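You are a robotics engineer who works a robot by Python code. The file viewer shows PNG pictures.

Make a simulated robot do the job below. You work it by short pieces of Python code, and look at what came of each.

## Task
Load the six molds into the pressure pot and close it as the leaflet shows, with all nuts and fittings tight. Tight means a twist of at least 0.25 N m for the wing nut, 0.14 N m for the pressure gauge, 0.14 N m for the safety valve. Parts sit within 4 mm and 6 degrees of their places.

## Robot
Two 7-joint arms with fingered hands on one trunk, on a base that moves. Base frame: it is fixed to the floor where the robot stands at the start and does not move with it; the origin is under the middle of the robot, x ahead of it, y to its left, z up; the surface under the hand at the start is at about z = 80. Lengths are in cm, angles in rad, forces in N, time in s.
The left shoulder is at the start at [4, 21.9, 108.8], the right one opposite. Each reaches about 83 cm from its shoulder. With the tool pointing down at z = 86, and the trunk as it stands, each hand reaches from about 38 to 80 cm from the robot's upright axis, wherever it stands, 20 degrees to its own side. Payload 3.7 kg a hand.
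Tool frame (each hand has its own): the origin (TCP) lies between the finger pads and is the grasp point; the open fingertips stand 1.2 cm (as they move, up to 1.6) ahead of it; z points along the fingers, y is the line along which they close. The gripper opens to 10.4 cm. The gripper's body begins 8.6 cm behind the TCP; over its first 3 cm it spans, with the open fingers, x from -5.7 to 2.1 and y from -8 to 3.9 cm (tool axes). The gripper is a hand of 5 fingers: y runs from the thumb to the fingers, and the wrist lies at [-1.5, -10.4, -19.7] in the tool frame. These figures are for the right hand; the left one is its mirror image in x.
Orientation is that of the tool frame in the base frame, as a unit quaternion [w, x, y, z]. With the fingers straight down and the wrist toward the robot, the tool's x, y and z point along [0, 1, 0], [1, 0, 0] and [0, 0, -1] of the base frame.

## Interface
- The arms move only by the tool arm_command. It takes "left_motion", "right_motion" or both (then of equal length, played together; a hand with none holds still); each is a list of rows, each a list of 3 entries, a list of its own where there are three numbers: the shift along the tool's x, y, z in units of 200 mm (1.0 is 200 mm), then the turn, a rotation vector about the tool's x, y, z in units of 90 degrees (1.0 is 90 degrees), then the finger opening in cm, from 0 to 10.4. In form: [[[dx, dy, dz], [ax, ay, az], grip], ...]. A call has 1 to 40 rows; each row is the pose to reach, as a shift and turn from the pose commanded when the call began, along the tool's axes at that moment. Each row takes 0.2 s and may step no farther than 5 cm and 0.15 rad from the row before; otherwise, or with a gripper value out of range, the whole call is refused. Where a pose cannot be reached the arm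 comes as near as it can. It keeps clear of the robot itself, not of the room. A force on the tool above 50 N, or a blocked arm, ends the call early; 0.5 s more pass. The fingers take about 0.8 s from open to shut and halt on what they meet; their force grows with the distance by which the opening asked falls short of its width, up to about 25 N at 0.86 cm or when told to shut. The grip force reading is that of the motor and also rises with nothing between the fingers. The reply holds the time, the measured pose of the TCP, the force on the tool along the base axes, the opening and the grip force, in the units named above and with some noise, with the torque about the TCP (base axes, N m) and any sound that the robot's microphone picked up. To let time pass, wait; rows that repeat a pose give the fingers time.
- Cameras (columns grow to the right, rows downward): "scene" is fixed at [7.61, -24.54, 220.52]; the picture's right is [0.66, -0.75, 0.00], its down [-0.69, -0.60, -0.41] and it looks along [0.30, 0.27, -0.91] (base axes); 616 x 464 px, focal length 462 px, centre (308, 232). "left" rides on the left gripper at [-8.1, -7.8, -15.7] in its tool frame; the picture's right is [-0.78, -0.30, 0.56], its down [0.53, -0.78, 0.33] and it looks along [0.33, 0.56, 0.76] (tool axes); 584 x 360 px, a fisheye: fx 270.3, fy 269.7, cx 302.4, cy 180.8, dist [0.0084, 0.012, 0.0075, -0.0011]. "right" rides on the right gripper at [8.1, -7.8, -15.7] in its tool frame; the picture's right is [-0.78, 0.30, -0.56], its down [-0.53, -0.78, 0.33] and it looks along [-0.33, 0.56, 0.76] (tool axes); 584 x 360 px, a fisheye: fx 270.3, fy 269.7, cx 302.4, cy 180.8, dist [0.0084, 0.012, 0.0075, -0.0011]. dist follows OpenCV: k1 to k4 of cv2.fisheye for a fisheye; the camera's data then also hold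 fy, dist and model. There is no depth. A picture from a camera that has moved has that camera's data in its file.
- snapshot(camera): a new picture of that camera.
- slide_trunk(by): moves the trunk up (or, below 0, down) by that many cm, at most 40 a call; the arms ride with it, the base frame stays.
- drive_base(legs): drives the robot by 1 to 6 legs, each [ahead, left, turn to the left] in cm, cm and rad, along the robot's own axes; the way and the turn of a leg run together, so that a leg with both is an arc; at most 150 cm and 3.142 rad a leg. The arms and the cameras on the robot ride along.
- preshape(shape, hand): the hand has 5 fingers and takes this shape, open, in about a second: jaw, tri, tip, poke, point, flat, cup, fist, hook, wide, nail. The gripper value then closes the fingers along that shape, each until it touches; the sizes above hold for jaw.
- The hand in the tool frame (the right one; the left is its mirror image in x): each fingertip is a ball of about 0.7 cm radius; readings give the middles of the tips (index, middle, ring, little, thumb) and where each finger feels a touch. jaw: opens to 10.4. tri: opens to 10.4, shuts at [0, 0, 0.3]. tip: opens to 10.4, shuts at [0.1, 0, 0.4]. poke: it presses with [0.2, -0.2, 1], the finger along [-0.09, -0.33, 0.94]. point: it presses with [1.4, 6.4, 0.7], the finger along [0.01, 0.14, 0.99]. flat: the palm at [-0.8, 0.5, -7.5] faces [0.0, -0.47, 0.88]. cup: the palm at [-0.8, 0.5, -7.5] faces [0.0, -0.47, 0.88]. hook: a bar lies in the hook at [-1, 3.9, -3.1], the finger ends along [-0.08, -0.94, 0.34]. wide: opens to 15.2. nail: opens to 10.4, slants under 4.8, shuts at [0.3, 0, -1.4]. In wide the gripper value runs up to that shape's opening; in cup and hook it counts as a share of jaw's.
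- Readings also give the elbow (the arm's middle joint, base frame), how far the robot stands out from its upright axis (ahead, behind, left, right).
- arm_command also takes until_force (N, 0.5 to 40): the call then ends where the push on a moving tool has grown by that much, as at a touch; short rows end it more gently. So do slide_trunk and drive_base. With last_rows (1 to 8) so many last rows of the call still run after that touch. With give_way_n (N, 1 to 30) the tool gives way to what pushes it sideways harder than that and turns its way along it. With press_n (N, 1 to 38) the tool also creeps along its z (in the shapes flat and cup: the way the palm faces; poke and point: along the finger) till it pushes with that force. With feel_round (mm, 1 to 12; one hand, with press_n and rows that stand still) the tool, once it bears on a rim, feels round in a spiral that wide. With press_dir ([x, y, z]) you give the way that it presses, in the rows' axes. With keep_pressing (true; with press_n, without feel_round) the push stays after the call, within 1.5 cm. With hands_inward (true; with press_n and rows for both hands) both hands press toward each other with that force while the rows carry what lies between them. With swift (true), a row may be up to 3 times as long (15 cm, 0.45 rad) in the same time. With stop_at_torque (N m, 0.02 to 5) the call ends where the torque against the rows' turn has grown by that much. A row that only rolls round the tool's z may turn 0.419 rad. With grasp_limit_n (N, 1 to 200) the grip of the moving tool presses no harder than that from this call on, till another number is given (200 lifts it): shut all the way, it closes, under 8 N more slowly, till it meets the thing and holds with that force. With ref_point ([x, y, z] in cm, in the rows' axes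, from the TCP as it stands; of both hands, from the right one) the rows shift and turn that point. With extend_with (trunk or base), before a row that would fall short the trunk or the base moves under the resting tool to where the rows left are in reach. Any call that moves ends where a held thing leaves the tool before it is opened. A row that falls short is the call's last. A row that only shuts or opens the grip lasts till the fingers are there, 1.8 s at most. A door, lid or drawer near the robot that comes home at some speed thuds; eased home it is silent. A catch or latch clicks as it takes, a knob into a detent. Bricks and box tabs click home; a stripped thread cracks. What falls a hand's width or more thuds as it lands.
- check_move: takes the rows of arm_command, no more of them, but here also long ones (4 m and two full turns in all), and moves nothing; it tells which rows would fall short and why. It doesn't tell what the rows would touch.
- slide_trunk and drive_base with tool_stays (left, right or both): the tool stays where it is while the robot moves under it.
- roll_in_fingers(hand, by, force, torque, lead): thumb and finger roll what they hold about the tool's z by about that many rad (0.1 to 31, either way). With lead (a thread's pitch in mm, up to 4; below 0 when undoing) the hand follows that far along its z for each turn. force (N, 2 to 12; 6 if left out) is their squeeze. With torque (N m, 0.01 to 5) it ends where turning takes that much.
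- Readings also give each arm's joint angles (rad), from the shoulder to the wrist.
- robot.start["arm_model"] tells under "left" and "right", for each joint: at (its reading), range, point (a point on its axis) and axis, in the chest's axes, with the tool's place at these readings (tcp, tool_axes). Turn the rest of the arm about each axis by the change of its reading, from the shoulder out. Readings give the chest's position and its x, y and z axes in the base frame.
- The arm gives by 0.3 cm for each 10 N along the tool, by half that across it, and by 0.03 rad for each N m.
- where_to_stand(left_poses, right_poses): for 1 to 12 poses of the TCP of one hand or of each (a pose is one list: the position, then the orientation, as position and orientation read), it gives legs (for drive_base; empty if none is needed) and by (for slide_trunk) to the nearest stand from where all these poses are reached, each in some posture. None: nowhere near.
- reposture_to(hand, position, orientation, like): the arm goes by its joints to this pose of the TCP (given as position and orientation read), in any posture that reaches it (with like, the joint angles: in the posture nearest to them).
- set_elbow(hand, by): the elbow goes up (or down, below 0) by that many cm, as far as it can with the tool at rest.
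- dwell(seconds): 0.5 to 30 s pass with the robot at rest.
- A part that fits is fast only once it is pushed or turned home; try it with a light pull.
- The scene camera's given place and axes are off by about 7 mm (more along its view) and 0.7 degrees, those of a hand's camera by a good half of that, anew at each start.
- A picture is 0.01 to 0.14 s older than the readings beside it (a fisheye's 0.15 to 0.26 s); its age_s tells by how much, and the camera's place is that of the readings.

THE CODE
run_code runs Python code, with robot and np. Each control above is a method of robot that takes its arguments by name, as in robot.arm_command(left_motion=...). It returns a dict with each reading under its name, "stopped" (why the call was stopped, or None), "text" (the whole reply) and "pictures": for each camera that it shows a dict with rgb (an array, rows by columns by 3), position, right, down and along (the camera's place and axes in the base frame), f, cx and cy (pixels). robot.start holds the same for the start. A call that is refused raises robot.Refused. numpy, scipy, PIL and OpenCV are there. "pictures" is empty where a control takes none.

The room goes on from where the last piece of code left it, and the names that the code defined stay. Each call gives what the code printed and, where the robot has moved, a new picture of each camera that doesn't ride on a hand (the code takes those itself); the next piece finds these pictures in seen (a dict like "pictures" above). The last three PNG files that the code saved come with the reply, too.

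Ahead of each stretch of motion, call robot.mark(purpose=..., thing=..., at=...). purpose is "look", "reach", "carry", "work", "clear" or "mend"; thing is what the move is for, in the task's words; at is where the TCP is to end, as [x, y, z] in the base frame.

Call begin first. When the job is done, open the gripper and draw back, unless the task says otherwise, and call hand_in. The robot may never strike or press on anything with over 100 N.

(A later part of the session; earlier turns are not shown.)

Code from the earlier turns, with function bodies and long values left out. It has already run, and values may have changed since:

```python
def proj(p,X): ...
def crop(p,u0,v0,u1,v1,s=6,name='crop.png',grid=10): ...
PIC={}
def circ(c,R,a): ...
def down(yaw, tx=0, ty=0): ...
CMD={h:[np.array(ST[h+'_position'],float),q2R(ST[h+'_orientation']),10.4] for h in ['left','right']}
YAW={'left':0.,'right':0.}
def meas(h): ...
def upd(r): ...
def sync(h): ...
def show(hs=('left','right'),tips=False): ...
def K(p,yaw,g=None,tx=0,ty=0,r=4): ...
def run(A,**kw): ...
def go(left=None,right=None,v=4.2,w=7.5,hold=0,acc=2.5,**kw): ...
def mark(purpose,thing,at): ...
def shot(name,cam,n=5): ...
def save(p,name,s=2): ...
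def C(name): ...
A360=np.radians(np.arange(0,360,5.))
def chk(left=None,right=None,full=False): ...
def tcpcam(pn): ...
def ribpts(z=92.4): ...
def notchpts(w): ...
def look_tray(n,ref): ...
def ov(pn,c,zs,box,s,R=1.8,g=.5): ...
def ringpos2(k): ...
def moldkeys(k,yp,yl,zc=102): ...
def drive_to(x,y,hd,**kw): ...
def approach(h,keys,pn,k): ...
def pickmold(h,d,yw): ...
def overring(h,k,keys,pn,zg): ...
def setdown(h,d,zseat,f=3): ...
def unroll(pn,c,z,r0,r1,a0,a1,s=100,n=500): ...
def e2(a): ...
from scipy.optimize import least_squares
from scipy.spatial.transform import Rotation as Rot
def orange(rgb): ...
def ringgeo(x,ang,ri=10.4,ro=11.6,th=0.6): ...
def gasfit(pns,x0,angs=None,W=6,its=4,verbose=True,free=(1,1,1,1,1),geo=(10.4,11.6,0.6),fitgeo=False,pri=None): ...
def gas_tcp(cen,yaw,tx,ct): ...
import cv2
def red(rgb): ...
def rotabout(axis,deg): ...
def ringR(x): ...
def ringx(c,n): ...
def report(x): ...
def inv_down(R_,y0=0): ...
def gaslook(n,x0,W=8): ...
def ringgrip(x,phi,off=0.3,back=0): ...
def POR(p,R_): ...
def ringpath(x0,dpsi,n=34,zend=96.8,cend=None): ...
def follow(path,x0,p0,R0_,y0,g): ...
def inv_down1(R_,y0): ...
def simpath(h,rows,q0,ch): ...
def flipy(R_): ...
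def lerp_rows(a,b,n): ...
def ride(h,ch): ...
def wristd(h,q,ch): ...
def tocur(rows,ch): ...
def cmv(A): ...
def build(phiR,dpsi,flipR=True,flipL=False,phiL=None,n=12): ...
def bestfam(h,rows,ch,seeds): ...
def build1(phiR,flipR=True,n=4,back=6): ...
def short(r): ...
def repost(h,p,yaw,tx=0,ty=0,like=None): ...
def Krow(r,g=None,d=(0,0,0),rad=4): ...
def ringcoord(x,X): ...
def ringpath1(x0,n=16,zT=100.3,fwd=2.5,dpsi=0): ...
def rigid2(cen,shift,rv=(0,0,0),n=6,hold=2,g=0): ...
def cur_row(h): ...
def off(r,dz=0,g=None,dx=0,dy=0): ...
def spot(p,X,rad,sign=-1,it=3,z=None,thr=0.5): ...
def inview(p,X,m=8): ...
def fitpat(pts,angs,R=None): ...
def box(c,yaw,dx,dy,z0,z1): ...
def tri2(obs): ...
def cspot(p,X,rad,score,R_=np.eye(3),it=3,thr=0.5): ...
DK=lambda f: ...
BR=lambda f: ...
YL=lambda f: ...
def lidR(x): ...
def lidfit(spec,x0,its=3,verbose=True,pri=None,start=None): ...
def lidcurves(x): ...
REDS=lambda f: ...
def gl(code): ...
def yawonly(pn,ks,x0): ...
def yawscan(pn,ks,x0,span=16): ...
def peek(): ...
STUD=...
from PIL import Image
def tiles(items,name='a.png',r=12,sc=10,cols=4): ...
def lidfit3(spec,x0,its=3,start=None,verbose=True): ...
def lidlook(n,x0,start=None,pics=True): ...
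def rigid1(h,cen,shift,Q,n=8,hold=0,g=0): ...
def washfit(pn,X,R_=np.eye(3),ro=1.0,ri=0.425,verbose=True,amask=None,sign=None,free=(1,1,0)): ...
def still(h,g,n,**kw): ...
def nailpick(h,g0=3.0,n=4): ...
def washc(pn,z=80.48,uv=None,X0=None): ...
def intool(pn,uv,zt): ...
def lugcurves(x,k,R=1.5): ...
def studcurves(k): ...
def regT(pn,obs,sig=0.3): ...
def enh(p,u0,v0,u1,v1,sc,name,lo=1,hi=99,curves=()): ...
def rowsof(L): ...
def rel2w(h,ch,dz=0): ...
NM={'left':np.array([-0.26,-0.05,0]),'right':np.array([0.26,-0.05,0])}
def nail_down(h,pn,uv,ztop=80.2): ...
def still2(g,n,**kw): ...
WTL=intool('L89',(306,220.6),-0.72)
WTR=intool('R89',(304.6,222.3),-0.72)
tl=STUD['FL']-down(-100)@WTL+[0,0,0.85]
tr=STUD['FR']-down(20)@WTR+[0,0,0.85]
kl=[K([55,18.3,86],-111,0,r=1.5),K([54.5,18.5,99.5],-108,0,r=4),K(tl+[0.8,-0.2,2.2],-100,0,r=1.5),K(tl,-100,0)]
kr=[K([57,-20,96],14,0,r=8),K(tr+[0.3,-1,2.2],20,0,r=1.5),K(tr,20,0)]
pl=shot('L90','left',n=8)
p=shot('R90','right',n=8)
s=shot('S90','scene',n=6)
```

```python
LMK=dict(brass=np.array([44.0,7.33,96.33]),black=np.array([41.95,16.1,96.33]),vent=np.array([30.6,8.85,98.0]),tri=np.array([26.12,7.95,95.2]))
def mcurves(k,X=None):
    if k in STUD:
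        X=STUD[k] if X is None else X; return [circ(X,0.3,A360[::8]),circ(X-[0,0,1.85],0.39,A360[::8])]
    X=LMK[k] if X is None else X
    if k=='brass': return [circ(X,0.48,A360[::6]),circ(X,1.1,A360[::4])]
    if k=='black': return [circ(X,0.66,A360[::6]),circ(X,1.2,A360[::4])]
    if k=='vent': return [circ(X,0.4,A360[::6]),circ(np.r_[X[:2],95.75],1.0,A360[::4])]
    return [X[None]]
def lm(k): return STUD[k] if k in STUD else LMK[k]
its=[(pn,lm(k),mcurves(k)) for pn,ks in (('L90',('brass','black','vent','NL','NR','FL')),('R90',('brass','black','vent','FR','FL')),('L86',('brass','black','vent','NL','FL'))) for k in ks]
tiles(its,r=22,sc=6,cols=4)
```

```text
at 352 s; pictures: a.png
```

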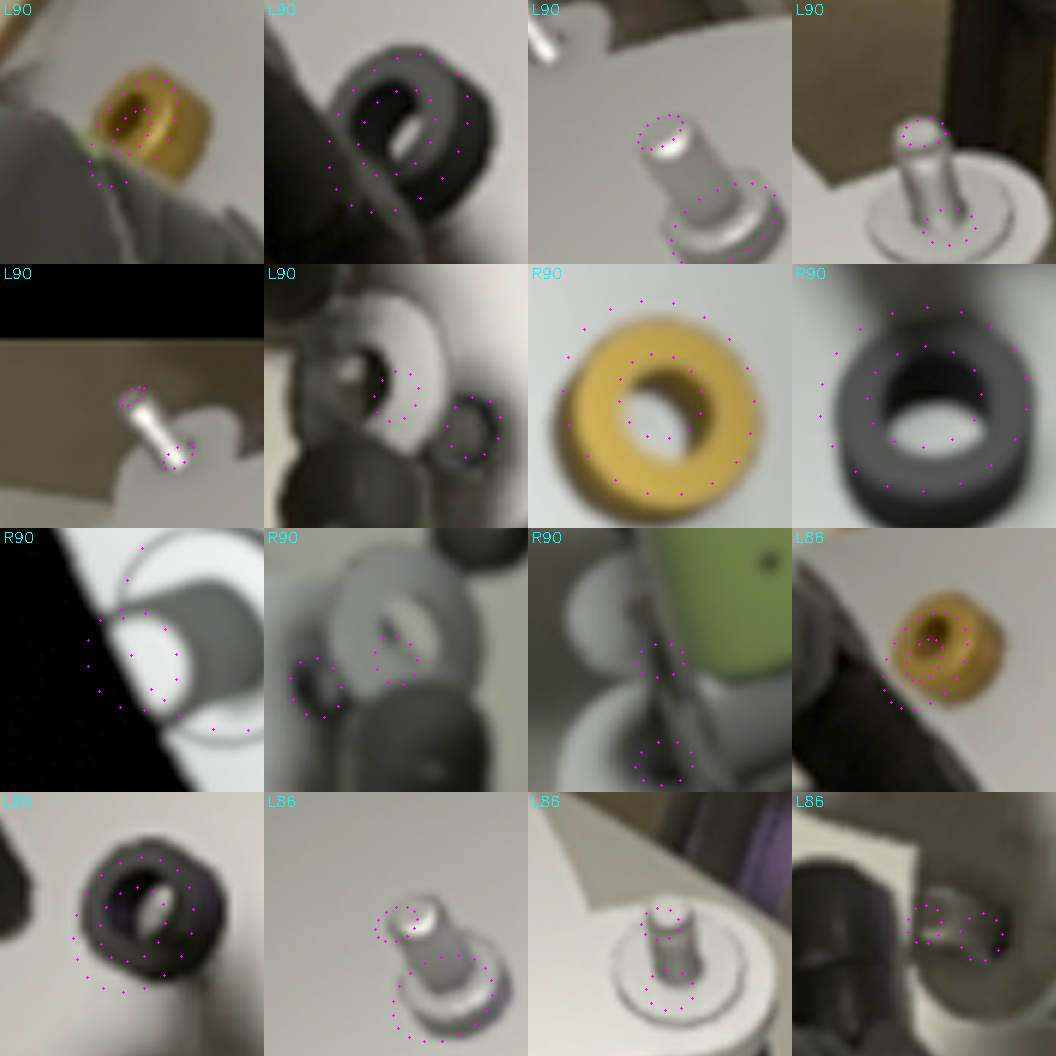

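```python
def axisc(k,z0=-1.85,z1=1.0): return [np.array([STUD[k]+[0,0,z] for z in np.arange(z0,z1+.01,0.2)])]
enh(C('R90'),275,198,335,252,17,'a.png',curves=mcurves('FR')+axisc('FR'))
enh(C('L90'),285,198,345,252,17,'b.png',curves=mcurves('FL')+axisc('FL'))
enh(C('L90'),190,100,235,140,22,'c.png',curves=mcurves('FR')+axisc('FR'))
print(tcpcam('R90')[0],tcpcam('L90')[0])
```

```text
[47.44  1.92 96.76] [43.14 21.85 97.06]
at 352 s; pictures: a.png, b.png, c.png
```

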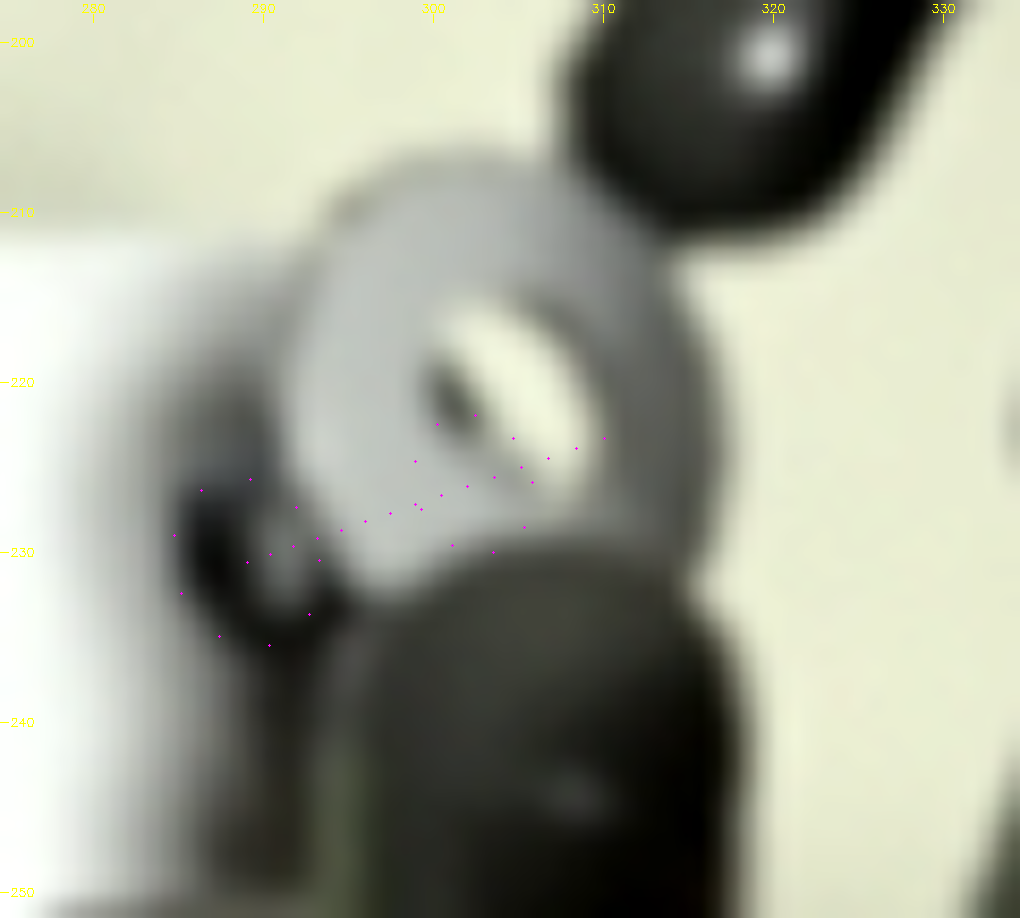

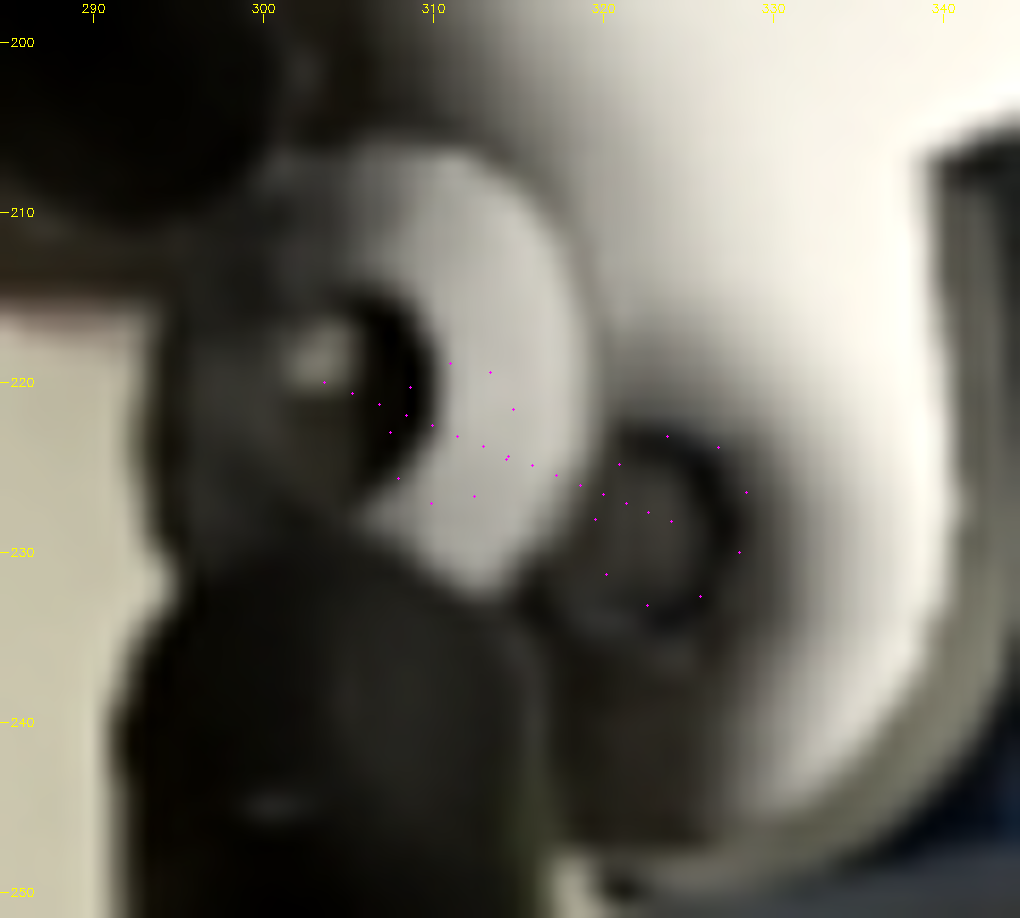

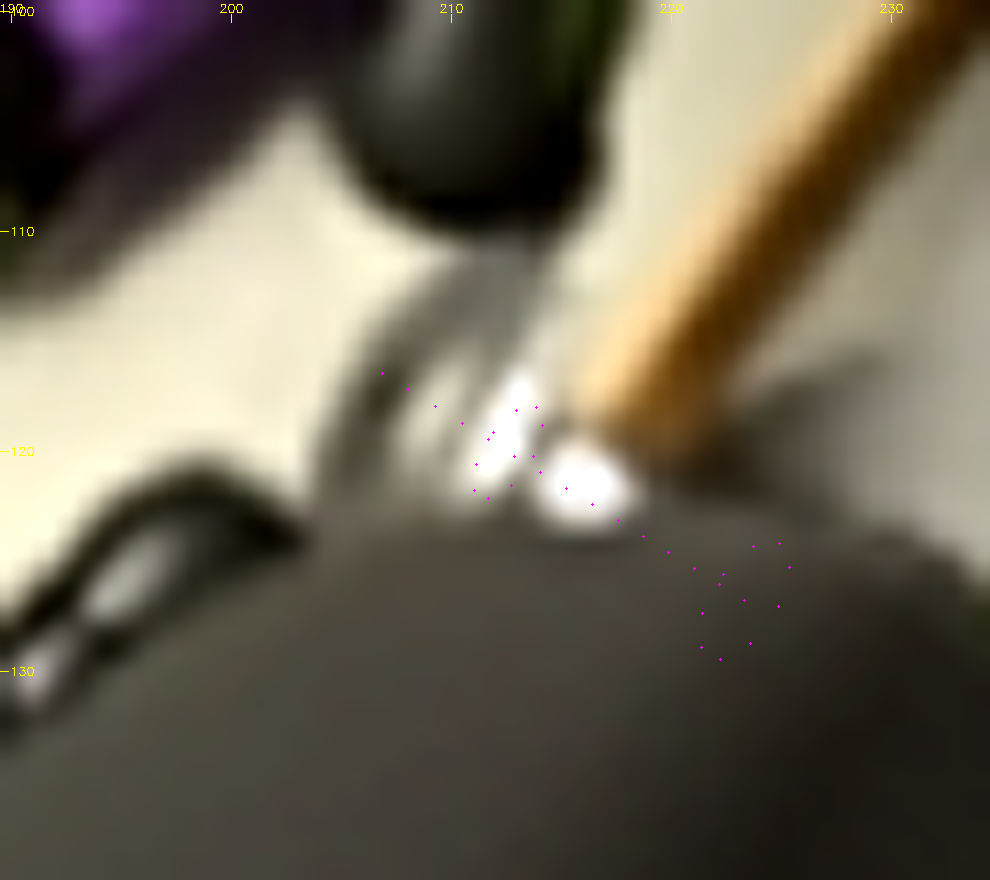

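```python
import inspect
print(CMD, YAW)
print(meas('left'), meas('right'))
```

```text
{'left': [array([43.19, 21.82, 97.18]), array([[ 0.98, -0.17,  0.  ],
       [-0.17, -0.98,  0.  ],
       [ 0.  ,  0.  , -1.  ]]), 0.0], 'right': [array([47.38,  1.74, 97.18]), array([[-0.34,  0.94,  0.  ],
       [ 0.94,  0.34,  0.  ],
       [ 0.  ,  0.  , -1.  ]]), 0.0]} {'left': np.float64(-100.0), 'right': np.float64(20.0)}
(array([43.18, 21.82, 96.96]), array([[ 0.98, -0.17, -0.01],
       [-0.17, -0.98, -0.  ],
       [-0.01,  0.  , -1.  ]])) (array([47.33,  1.84, 97.  ]), array([[-0.35,  0.94, -0.  ],
       [ 0.94,  0.35, -0.  ],
       [-0.  , -0.  , -1.  ]]))
at 352 s; pictures: none, as the robot has not moved
```

```python
shot('L91','left'); shot('R91','right')
enh(C('R91'),270,195,335,250,12,'a.png',curves=axisc('FR'))
enh(C('L91'),275,195,340,250,12,'b.png',curves=axisc('FL'))
print(intool('R91',(307.5,224.3),-0.72), WTR, WTL)
```

```text
[ 0.02 -0.12 -0.72] [ 0.29 -0.11 -0.72] [-0.51 -0.05 -0.72]
at 352 s; pictures: a.png, b.png
```

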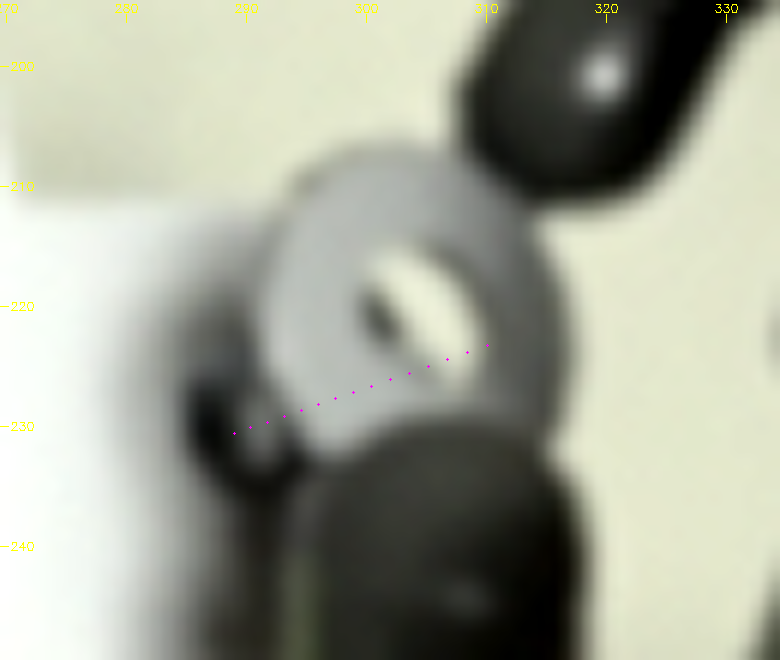

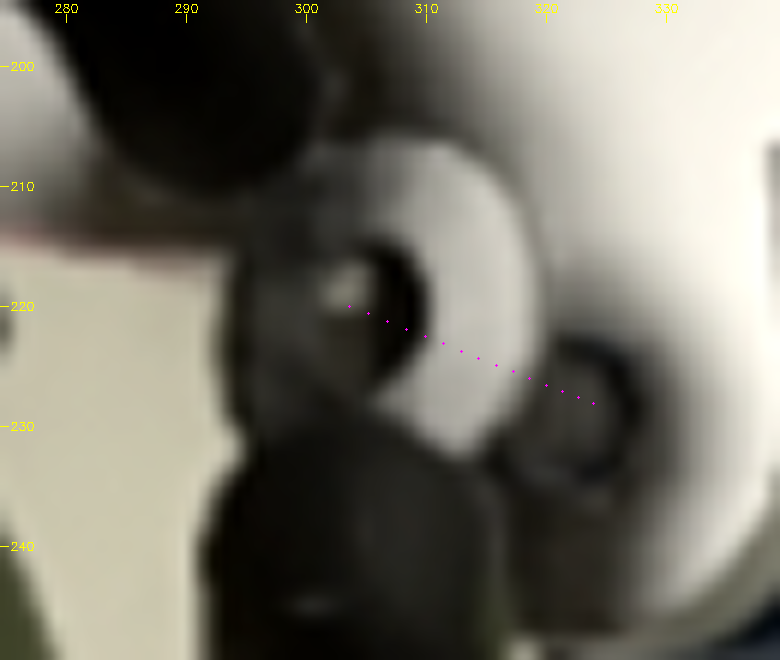

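```python
mark('carry','washer',[47.4,1.5,96.7])
l0=cur_row('left'); r0=cur_row('right')
run({'left':np.array([off(l0,-0.1),off(l0,-0.25),off(l0,-0.35),off(l0,-0.35),off(l0,-0.35)]),'right':np.array([off(r0,-0.05,None,0.02,-0.15),off(r0,-0.2,None,0.03,-0.25),off(r0,-0.3,None,0.03,-0.25),off(r0,-0.3,None,0.03,-0.25),off(r0,-0.3,None,0.03,-0.25)])})
show()
shot('L92','left'); shot('R92','right')
enh(C('R92'),270,195,335,250,12,'a.png',curves=axisc('FR'))
enh(C('L92'),275,195,340,250,12,'b.png',curves=axisc('FL'))
tiles([('L92',STUD['FR'],axisc('FR')),('R92',STUD['FL'],axisc('FL'))],'c.png',r=22,sc=10,cols=2)
```

```text
t 353.6 stopped: None | base [5.95, -0.11, 0.344] chest z 108.73
left p [43.17 21.81 96.67] ypt [-100.    -0.1   -0.3] cmd-p [0.02 0.01 0.16] F [-0.4, 0.1, -1.2] T [0.02, 0.01, 0.0] w 1.4 gf 5.2 q [ 1.66  0.63 -1.45  1.58  2.23 -1.46 -1.12] elb [21.65, 46.53, 111.1]
right p [47.38  1.73 96.62] ypt [20.2  0.1 -0.2] cmd-p [ 0.03 -0.24  0.26] F [0.3, 0.5, 0.2] T [0.0, 0.02, 0.01] w 1.3 gf 2.4 q [ 1.66  0.77 -1.34  2.35 -1.97  1.72 -1.65] elb [46.81, -30.84, 111.34]
  >> left_mean force: [0.43, 0.09, -0.29]
  >> left_touch: [[-0.2, 0.89, -0.81], -, -, -, [-0.31, -1.14, -0.73]]
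  >> right_mean force: [0.45, 0.56, -0.29]
  >> right_touch: [[0.21, 0.94, -0.7], -, -, -, [0.54, -1.19, -0.71]]
  >> left joints allow a turn about the tool's z of: [1.92, -4.363]
  >> right joints allow a turn about the tool's z of: [5.236, -1.047]
at 354 s; pictures: scene, a.png, b.png, c.png
```

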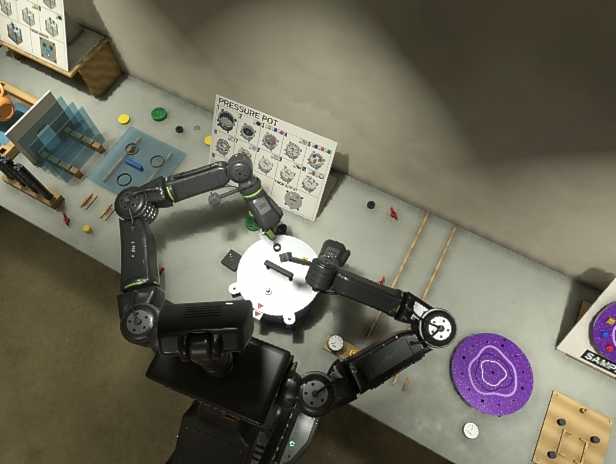

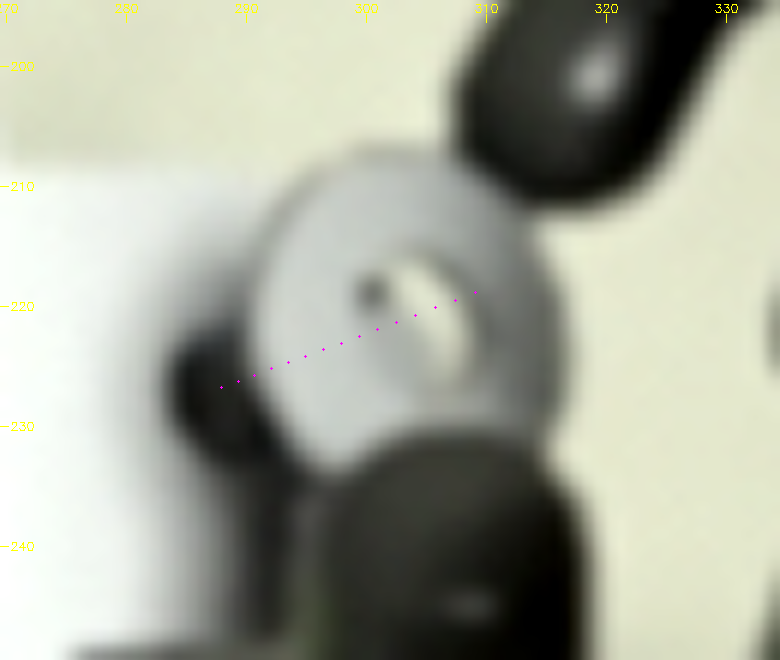

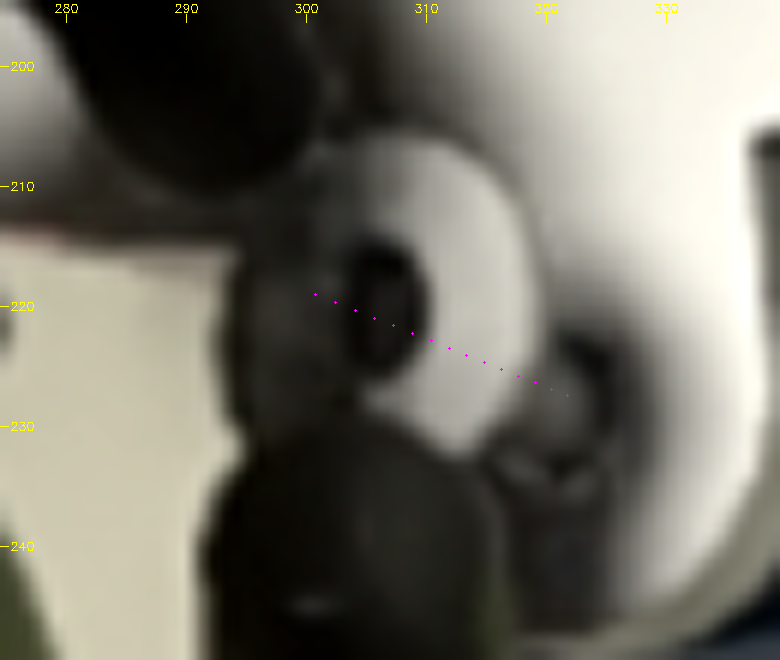

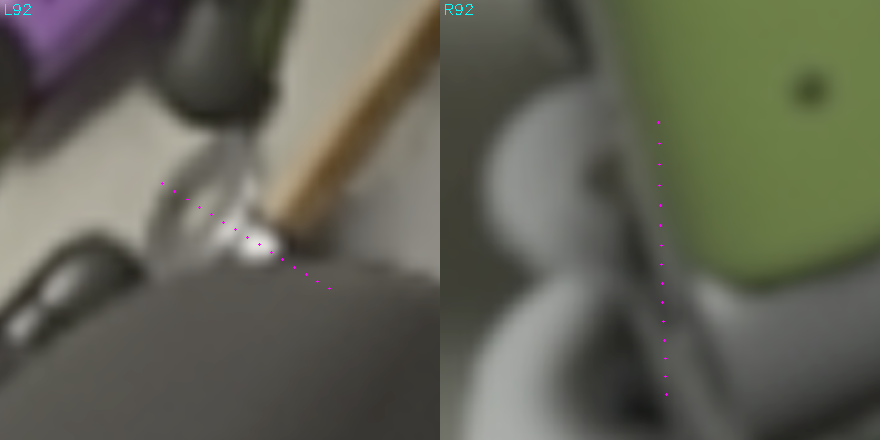

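```python
mark('carry','washer',[47.4,1.7,95.0])
l0=cur_row('left'); r0=cur_row('right')
dz=[-0.2,-0.4,-0.6,-0.8,-1.05,-1.3,-1.55,-1.75]
r=run({'left':np.array([off(l0,d) for d in dz]),'right':np.array([off(r0,d,None,0,0.05) for d in dz])},until_force=4)
show()
shot('L93','left'); shot('R93','right')
enh(C('R93'),270,195,335,250,10,'a.png',curves=axisc('FR'))
enh(C('L93'),275,195,340,250,10,'b.png',curves=axisc('FL'))
```

```text
t 355.1 stopped: stopped in row 5 (right hand): the force on the tool changed by as much as was asked; the commanded pose now lies on the row's line, as far along as the tool got | base [5.95, -0.11, 0.344] chest z 108.73
left p [43.01 21.73 96.22] ypt [-100.    -0.1   -0.3] cmd-p [0. 0. 0.] F [0.7, 0.1, 0.0] T [0.01, 0.02, 0.01] w 1.41 gf 5.4 q [ 1.65  0.63 -1.45  1.58  2.22 -1.45 -1.11] elb [21.44, 46.66, 111.04]
right p [47.43  1.71 96.23] ypt [20.2  0.1 -0.2] cmd-p [0. 0. 0.] F [1.1, -0.5, 1.0] T [0.0, -0.01, -0.01] w 1.36 gf 3.5 q [ 1.65  0.77 -1.35  2.35 -1.99  1.71 -1.64] elb [46.62, -30.61, 111.46]
  >> left_touch: [[-0.15, 0.89, -0.73], -, -, -, [-0.27, -1.11, -0.7]]
  >> right_touch: [[0.2, 0.89, -0.82], -, -, -, [0.08, -1.12, -0.72]]
  >> left joints allow a turn about the tool's z of: [2.094, -4.363]
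  >> right joints allow a turn about the tool's z of: [5.236, -1.047]
  >> stopped in row 5 (right hand): the force on the tool changed by as much as was asked; the commanded pose now lies on the row's line, as far along as the tool got
at 355 s; pictures: scene, a.png, b.png
```

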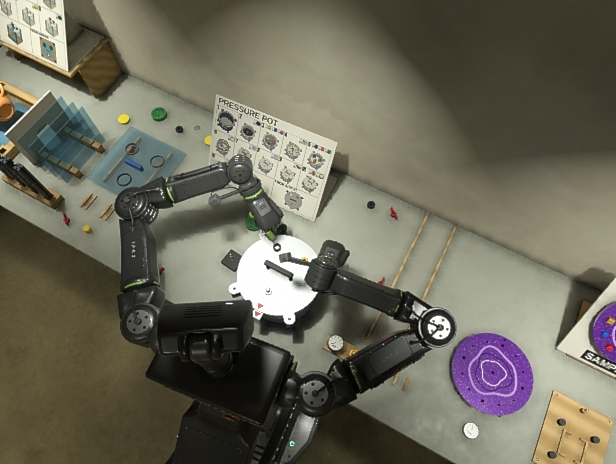

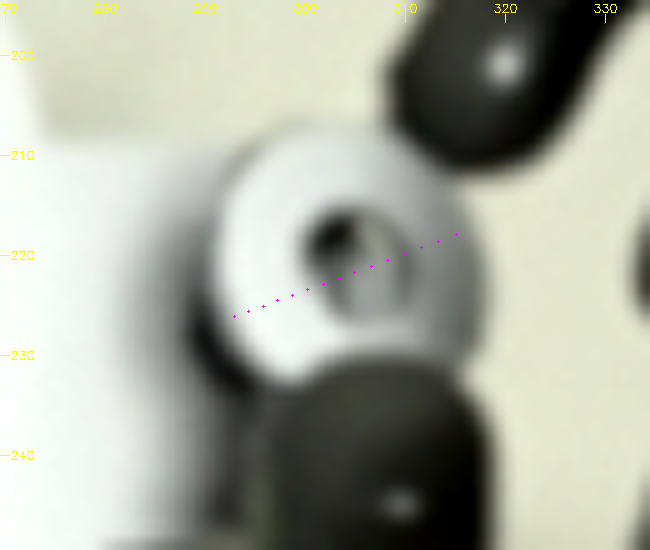

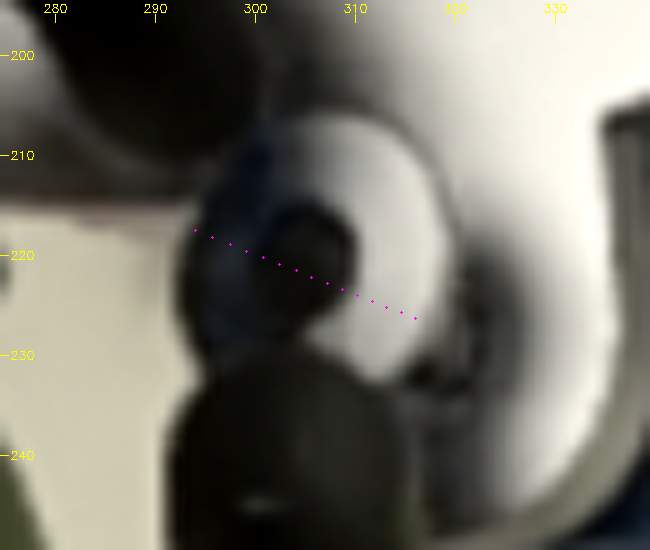

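```python
l0=cur_row('left'); r0=cur_row('right')
dz=[-0.15,-0.3,-0.5,-0.7,-0.9,-1.1,-1.3]
r=run({'left':np.array([off(l0,d,None,0.08,0.04) for d in dz]),'right':np.array([off(r0,d,None,0.03,0.0) for d in dz])},until_force=7)
show()
shot('L94','left'); shot('R94','right')
enh(C('R94'),270,195,335,250,10,'a.png',curves=axisc('FR'))
enh(C('L94'),275,195,340,250,10,'b.png',curves=axisc('FL'))
```

```text
t 356.4 stopped: stopped in row 4 (left hand): the force on the tool changed by as much as was asked; the commanded pose now lies on the row's line, as far along as the tool got | base [5.95, -0.11, 0.344] chest z 108.73
left p [43.36 21.83 96.17] ypt [-100.    -0.1   -0.3] cmd-p [0. 0. 0.] F [0.9, -0.4, -0.6] T [0.02, -0.02, 0.01] w 1.41 gf 5.5 q [ 1.65  0.62 -1.45  1.57  2.22 -1.45 -1.12] elb [21.8, 46.81, 110.92]
right p [47.49  1.65 96.12] ypt [20.2 -0.1 -0.1] cmd-p [0. 0. 0.] F [1.1, 0.9, 2.4] T [-0.02, -0.01, 0.01] w 1.36 gf 5.3 q [ 1.65  0.77 -1.35  2.35 -1.99  1.71 -1.64] elb [46.96, -30.84, 111.0]
  >> left_touch: [[-0.1, 0.96, -0.77], -, -, -, [-0.27, -1.08, -0.67]]
  >> right_touch: [[0.22, 0.87, -0.82], -, -, -, [0.15, -1.05, -0.71]]
  >> left joints allow a turn about the tool's z of: [2.094, -4.363]
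  >> right joints allow a turn about the tool's z of: [5.236, -1.047]
  >> stopped in row 4 (left hand): the force on the tool changed by as much as was asked; the commanded pose now lies on the row's line, as far along as the tool got
at 356 s; pictures: scene, a.png, b.png
```

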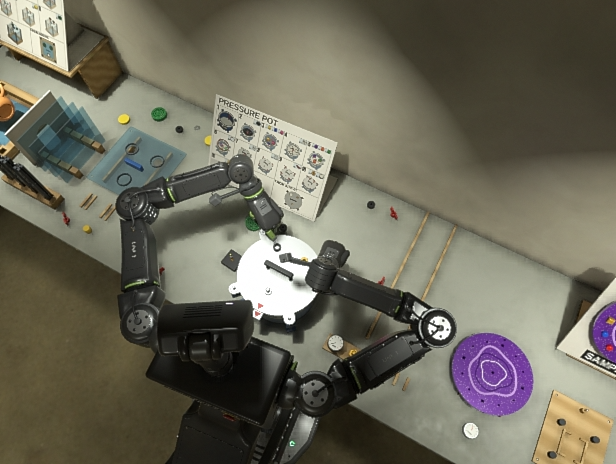

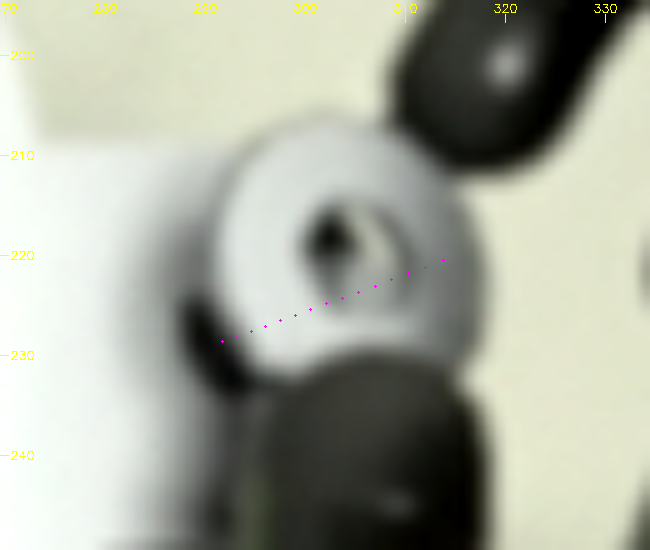

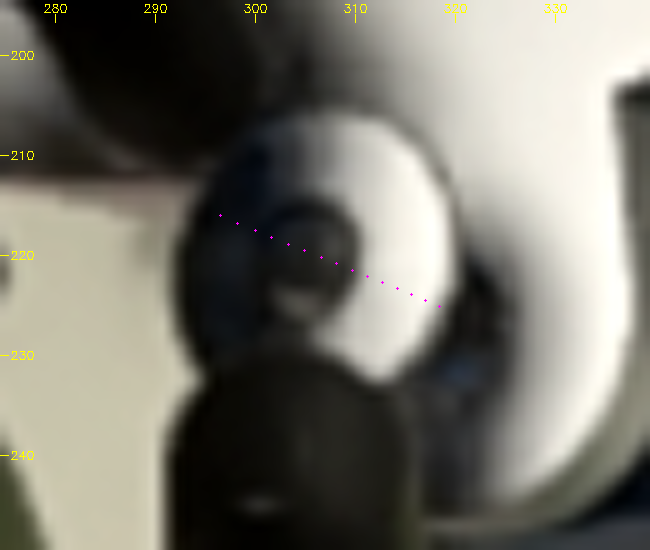

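```python
def wc(pn,w,tilt=0):
    P,Rm=tcpcam(pn); Q=Rot.from_rotvec([0,np.radians(tilt),0]).as_matrix()
    a=np.radians(np.arange(0,360,12)); out=[]
    for r_ in (1.1,0.43):
        pts=np.c_[r_*np.cos(a),r_*np.sin(a),0*a]@Q.T+w
        out.append(P+pts@Rm.T)
    return out
shot('R95','right',9); shot('L95','left',9)
wr=intool('R95',(305,220.5),-0.8); wl=intool('L95',(305.5,219.5),-0.8); print(wr,wl)
enh(C('R95'),282,198,328,242,16,'a.png',curves=wc('R95',wr))
enh(C('L95'),282,198,328,242,16,'b.png',lo=0.5,hi=75,curves=wc('L95',wl))
tiles([('L95',STUD['FR'],[]),('R95',STUD['FL'],[])],'c.png',r=22,sc=10,cols=2)
```

```text
[ 0.35 -0.01 -0.8 ] [-0.55 -0.   -0.8 ]
at 356 s; pictures: a.png, b.png, c.png
```

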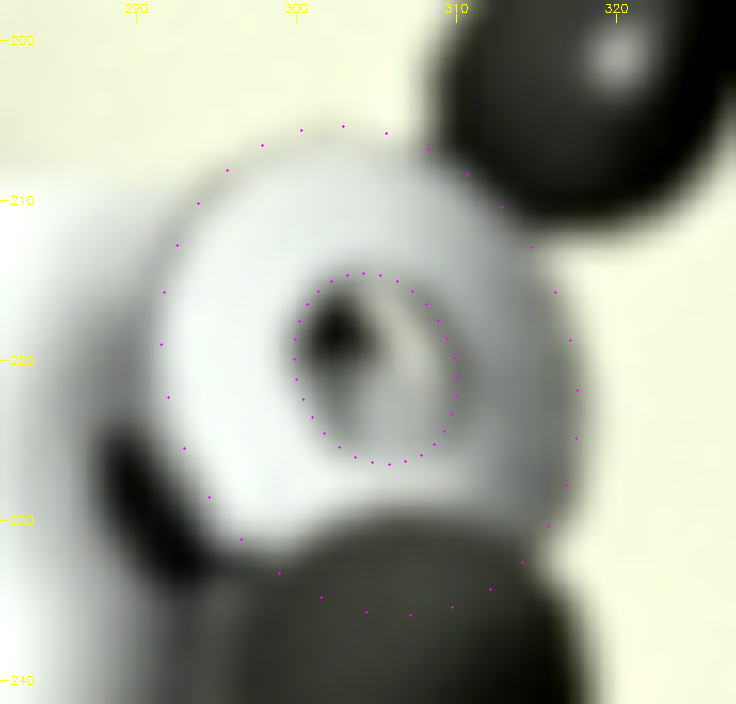

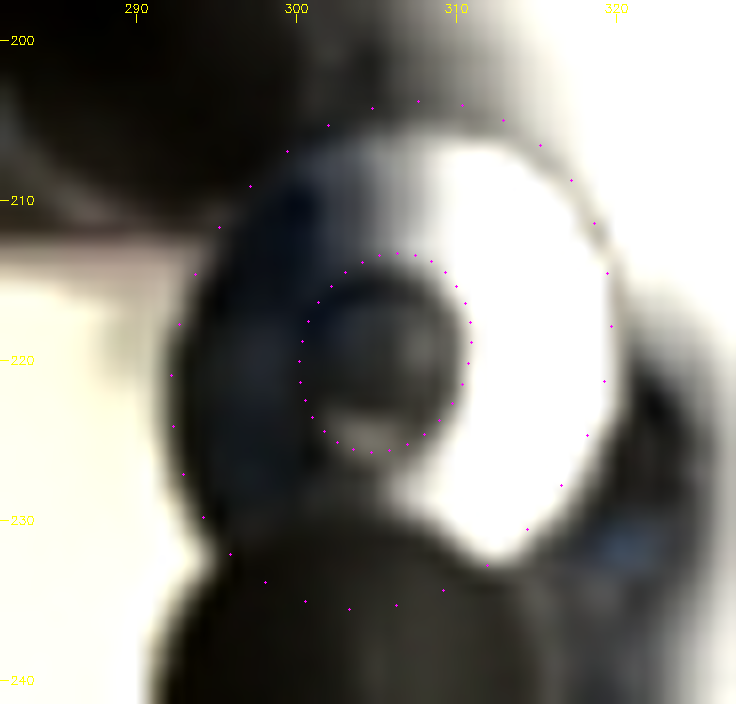

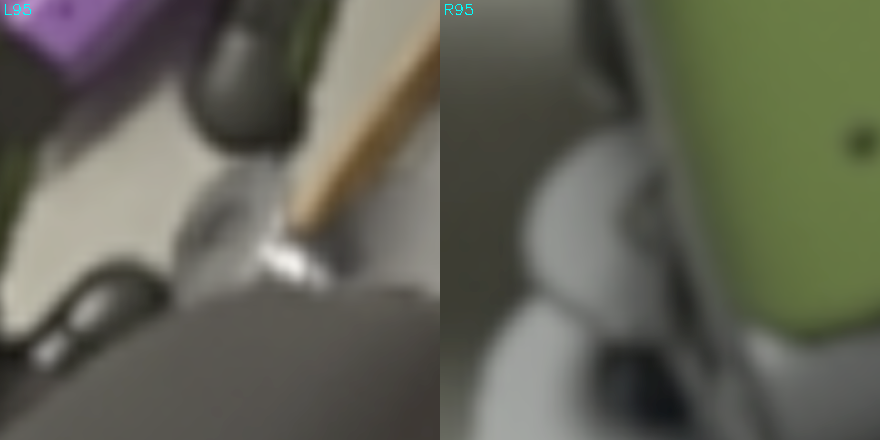

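```python
mark('work','washer',[47.4,1.7,94.7])
r=still('right',0,3,press_n=3,feel_round=2.5)
show('right')
shot('R96','right')
enh(C('R96'),270,195,335,250,10,'a.png',curves=axisc('FR'))
```

```text
t 364.3 stopped: stopped in row 3 (right hand): it sank and bears again, or is held from two sides; the commanded pose is now the measured one | base [5.95, -0.11, 0.344] chest z 108.73
right p [47.59  1.54 94.51] ypt [20.1 -0.2 -0. ] cmd-p [0. 0. 0.] F [0.0, -1.1, 1.4] T [0.02, 0.01, -0.02] w 1.35 gf 4.8 q [ 1.61  0.78 -1.38  2.37 -2.05  1.69 -1.63] elb [46.95, -31.05, 110.11]
  >> left_mean force: [0.37, -0.71, 0.42]
  >> left_touch: [[-0.17, 0.88, -0.75], -, -, -, [-0.28, -1.02, -0.83]]
  >> right_mean force: [0.0, -0.13, 0.86]
  >> right_touch: [[0.23, 0.91, -0.81], -, -, -, [0.12, -1.15, -0.82]]
  >> right joints allow a turn about the tool's z of: [5.236, -1.047]
  >> the right tool went since the first touch: [0.08, -0.17, -1.64]
  >> stopped in row 3 (right hand): it sank and bears again, or is held from two sides; the commanded pose is now the measured one
at 364 s; pictures: scene, a.png
```

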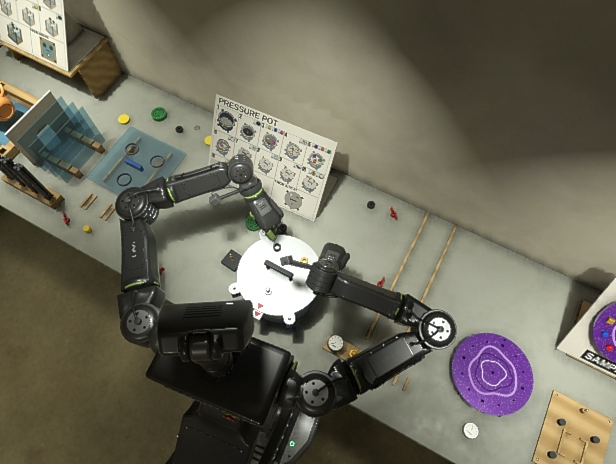

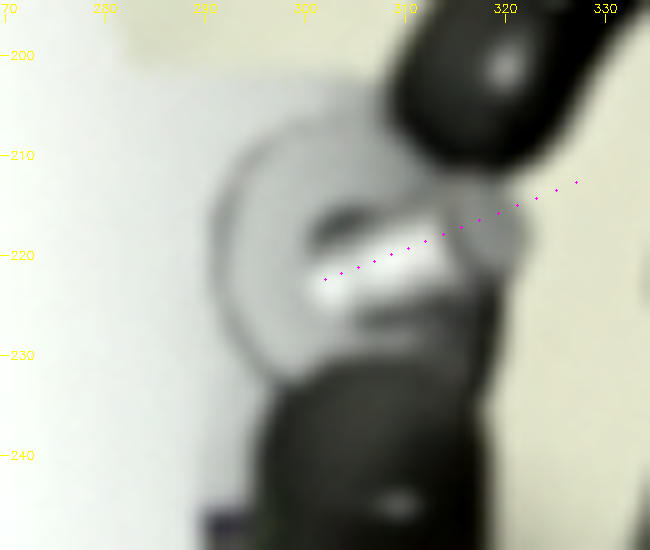

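```python
mark('work','washer',[43.2,21.7,94.6])
r=still('left',0,3,press_n=3,feel_round=2.5)
show('left')
shot('L96','left')
enh(C('L96'),275,195,340,250,10,'a.png',curves=axisc('FL'))
for h,k in(('left','L96'),('right','R96')):
    P,Rm=meas(h); print(h,(P+Rm@(wl if h=='left' else wr)).round(2))
```

```text
t 369.1 stopped: stopped in row 3 (left hand): it sank and bears again, or is held from two sides; the commanded pose is now the measured one | base [5.95, -0.11, 0.344] chest z 108.73
left p [43.18 21.69 94.59] ypt [-100.    -0.1   -0.3] cmd-p [0. 0. 0.] F [0.0, -0.4, 2.0] T [0.04, 0.0, 0.03] w 1.34 gf 5.0 q [ 1.61  0.63 -1.45  1.59  2.19 -1.43 -1.13] elb [21.65, 46.84, 109.79]
  >> left_mean force: [0.78, -0.11, 0.89]
  >> left_touch: [[-0.21, 0.91, -0.63], -, -, -, [-0.26, -1.25, -0.69]]
  >> right_mean force: [0.77, -1.17, 1.04]
  >> right_touch: [[0.22, 0.94, -0.83], -, -, -, [0.08, -1.1, -0.74]]
  >> left joints allow a turn about the tool's z of: [2.094, -4.363]
  >> the left tool went since the first touch: [0.03, -0.07, -1.56]
  >> stopped in row 3 (left hand): it sank and bears again, or is held from two sides; the commanded pose is now the measured one
left [42.65 21.79 95.39]
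right [47.44  1.86 95.32]
at 369 s; pictures: scene, a.png
```

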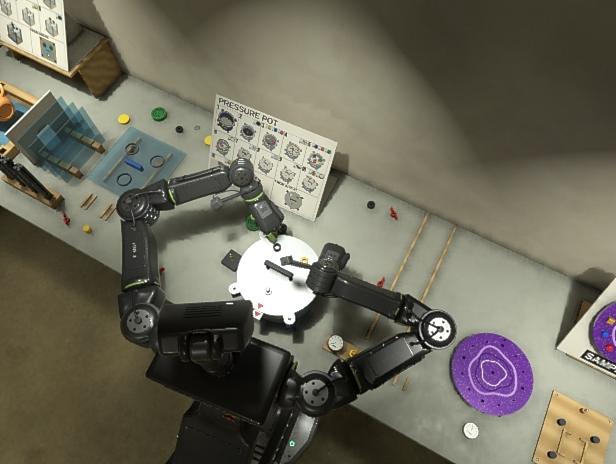

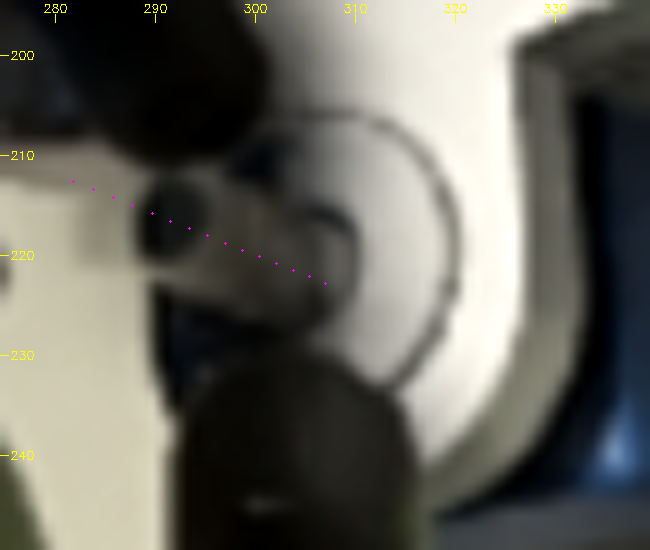

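```python
WN={'A':np.array([81.02,-0.29,81.2]),'B':np.array([58.19,-11.93,81.3]),'C':np.array([14.81,43.28,81.27]),'D':np.array([7.3,80.7,81.3])}
best={}
for k,X in WN.items():
    L=[]
    for n_,p in PIC.items():
        if p['cam']=='scene': continue
        try:
            q=C(n_)
            if inview(q,X,15):
                u,v=proj(q,X); u=int(u); v=int(v); w=q['rgb'][v-8:v+8,u-8:u+8].astype(float); red=((w[...,0]-w[...,1])>50).sum()
                if red>10: L.append((np.linalg.norm(X-q['position']),n_))
        except Exception as e: pass
    L.sort(); best[k]=[n for d,n in L[:4]]; print(k,[(round(d),n) for d,n in L[:8]])
items=[(n,WN[k],[]) for k in 'ABCD' for n in best[k]]
tiles(items,'a.png',r=26,sc=5,cols=4)
```

```text
A [(30, 'L2'), (33, 'R45'), (33, 'R43'), (33, 'R44'), (33, 'R39'), (33, 'R40'), (38, 'L1'), (48, 'R60')]
B [(17, 'R42'), (17, 'R41'), (19, 'R88'), (21, 'R87'), (22, 'R89'), (22, 'R45'), (22, 'R43'), (22, 'R44')]
C [(14, 'L79'), (15, 'L76'), (15, 'L77'), (18, 'L80'), (18, 'L78'), (19, 'L75'), (20, 'L9'), (27, 'L8')]
D []
at 369 s; pictures: a.png
```

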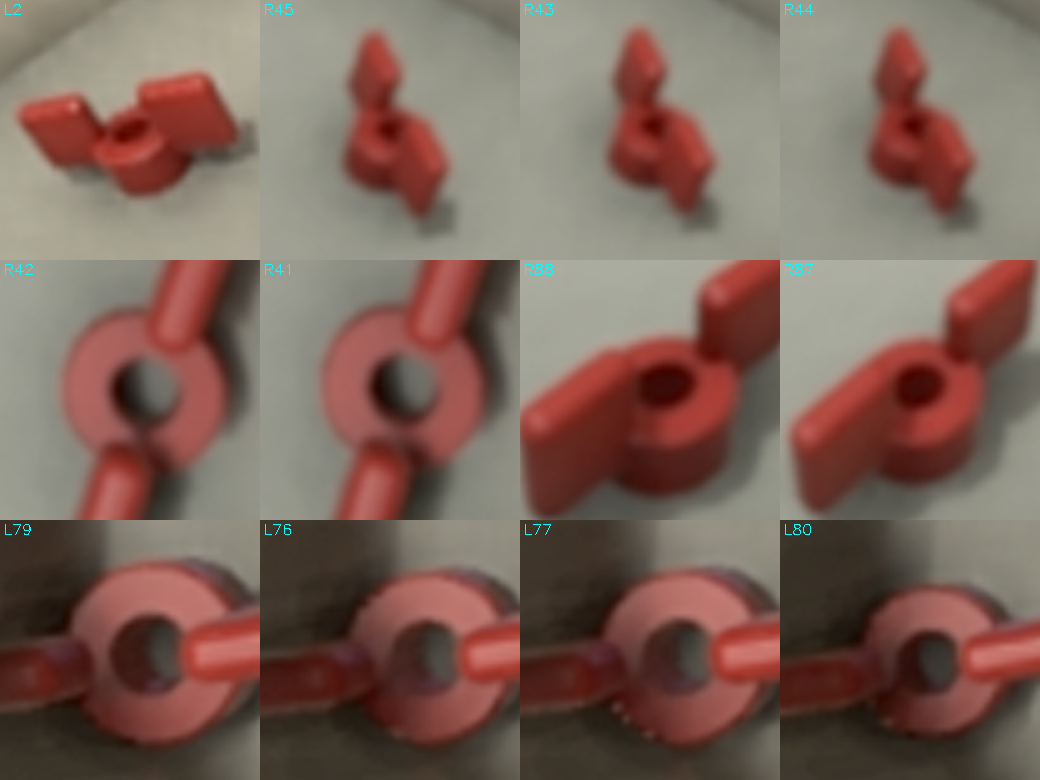

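```python
from scipy.spatial import ConvexHull
from scipy.optimize import minimize
def nut_parts(X,phi,G):
    # X: bottom centre; G: hub r, hub h, wing cr, cz, half w, half h, half t, tilt
    R_,H_,cr,cz,hw,hh,ht,ti=G; a=np.radians(np.arange(0,360,10)); X=np.array(X)
    parts=[np.r_[np.c_[R_*np.cos(a),R_*np.sin(a),0*a],np.c_[R_*np.cos(a),R_*np.sin(a),0*a+H_]]+X]
    rr=min(ht*0.8,0.2); sph=np.array([[np.cos(t)*np.cos(s),np.sin(t)*np.cos(s),np.sin(s)] for t in np.radians(np.arange(0,360,45)) for s in np.radians([-90,-45,0,45,90])])*rr
    for s in(1,-1):
        e=s*np.array([np.cos(np.radians(phi)),np.sin(np.radians(phi)),0]); n=np.array([-e[1],e[0],0]); z=np.array([0,0,1.])
        e1=e*np.cos(np.radians(ti))+z*np.sin(np.radians(ti)); e2=-e*np.sin(np.radians(ti))+z*np.cos(np.radians(ti))
        c=X+e*cr+z*cz
        cs=np.array([c+i*(hw-rr)*e1+j*(hh-rr)*e2+k*(ht-rr)*n for i in(1,-1) for j in(1,-1) for k in(1,-1)])
        parts.append((cs[:,None]+sph[None]).reshape(-1,3))
    return parts
def nut_mask(p,parts,box,ss=4):
    u0,v0,u1,v1=box; m=np.zeros(((v1-v0)*ss,(u1-u0)*ss),np.uint8)
    for P_ in parts:
        uv=(proj(p,P_)-[u0,v0]+.5)*ss-.5; h=cv2.convexHull((uv*16).astype(np.int32)); cv2.fillConvexPoly(m,h,255,cv2.LINE_AA,4)
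    return cv2.GaussianBlur(cv2.resize(m.astype(np.float32)/255,(u1-u0,v1-v0),interpolation=cv2.INTER_AREA),(0,0),0.8)
def redmask(p,box):
    u0,v0,u1,v1=box; w=p['rgb'][v0:v1,u0:u1].astype(float); s=(w[...,0]-w[...,1])/(w[...,0]+25)
    return np.clip((s-0.08)/0.27,0,1)
def nbox(p,X,r=3.8):
    u,v=proj(p,X); k=int(r/np.linalg.norm(X-p['position'])*p['f'])+2; H_,W_=p['rgb'].shape[:2]
    return (max(int(u)-k,0),max(int(v)-k,0),min(int(u)+k,W_),min(int(v)+k,H_))
views=[('L2','A'),('R45','A'),('R88','B'),('R42','B'),('R87','B'),('L79','C'),('L75','C')]
PP={n:C(n) for n,k in views}; BX={n:nbox(PP[n],WN[k]) for n,k in views}; RM={n:redmask(PP[n],BX[n]) for n,k in views}
G0=np.array([1.0,1.1,1.7,1.7,0.85,0.9,0.25,15.])
ph={}
for n,k in views:
    b=min((((nut_mask(PP[n],nut_parts(WN[k]-[0,0,1.1],f,G0),BX[n])-RM[n])**2).sum(),f) for f in range(0,180,6)); print(n,b); ph.setdefault(k,b[1])
def resid(x):
    G=x[:8]; out=[]
    for i,(n,k) in enumerate(views):
        d=x[11+2*i:13+2*i]; X=np.r_[WN[k][:2]+d,80.2]
        out.append((nut_mask(PP[n],nut_parts(X,x[8+'ABC'.index(k)],G),BX[n])-RM[n]).ravel())
    return np.concatenate(out)
x0=np.r_[G0,ph['A'],ph['B'],ph['C'],np.zeros(2*len(views))]
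sc=np.r_[np.ones(7)*0.03,1,1,1,1,np.ones(2*len(views))*0.03]
def jac(x):
    return np.array([(resid(x+np.eye(len(x))[i]*sc[i])-resid(x-np.eye(len(x))[i]*sc[i]))/(2*sc[i]) for i in range(len(x))]).T
so=least_squares(resid,x0,jac=jac,x_scale=sc,max_nfev=14,loss='soft_l1',f_scale=0.3); print(so.x.round(2)); NG=so.x[:8]
ims=[]
for i,(n,k) in enumerate(views):
    X=np.r_[WN[k][:2]+so.x[11+2*i:13+2*i],80.2]; m=nut_mask(PP[n],nut_parts(X,so.x[8+'ABC'.index(k)],NG),BX[n]); u0,v0,u1,v1=BX[n]
    im=cv2.resize(PP[n]['rgb'][v0:v1,u0:u1],(280,280),interpolation=cv2.INTER_CUBIC); mm=(cv2.resize(m,(280,280),interpolation=cv2.INTER_CUBIC)>0.5).astype(np.uint8)
    cs,_=cv2.findContours(mm,cv2.RETR_LIST,cv2.CHAIN_APPROX_NONE); cv2.drawContours(im,cs,-1,(0,255,255),1); ims.append(im)
ims.append(ims[0]*0); Image.fromarray(np.vstack([np.hstack(ims[:4]),np.hstack(ims[4:])])).save('a.png')
```

```text
L2 (np.float64(82.45883451434389), 54)
R45 (np.float64(37.73586383520152), 60)
R88 (np.float64(387.51089806784603), 12)
R42 (np.float64(601.658410525892), 12)
R87 (np.float64(221.64954613441455), 12)
L79 (np.float64(480.9873715392349), 168)
L75 (np.float64(247.93181498325526), 168)
[  0.98   0.96   1.46   1.31   0.78   0.92   0.31  -1.65  61.74   9.23 165.23  -0.1   -0.03   0.01  -0.07   0.22   0.02   0.07  -0.19   0.15   0.05  -0.09   0.13   0.03
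   0.14]
at 369 s; pictures: a.png
```

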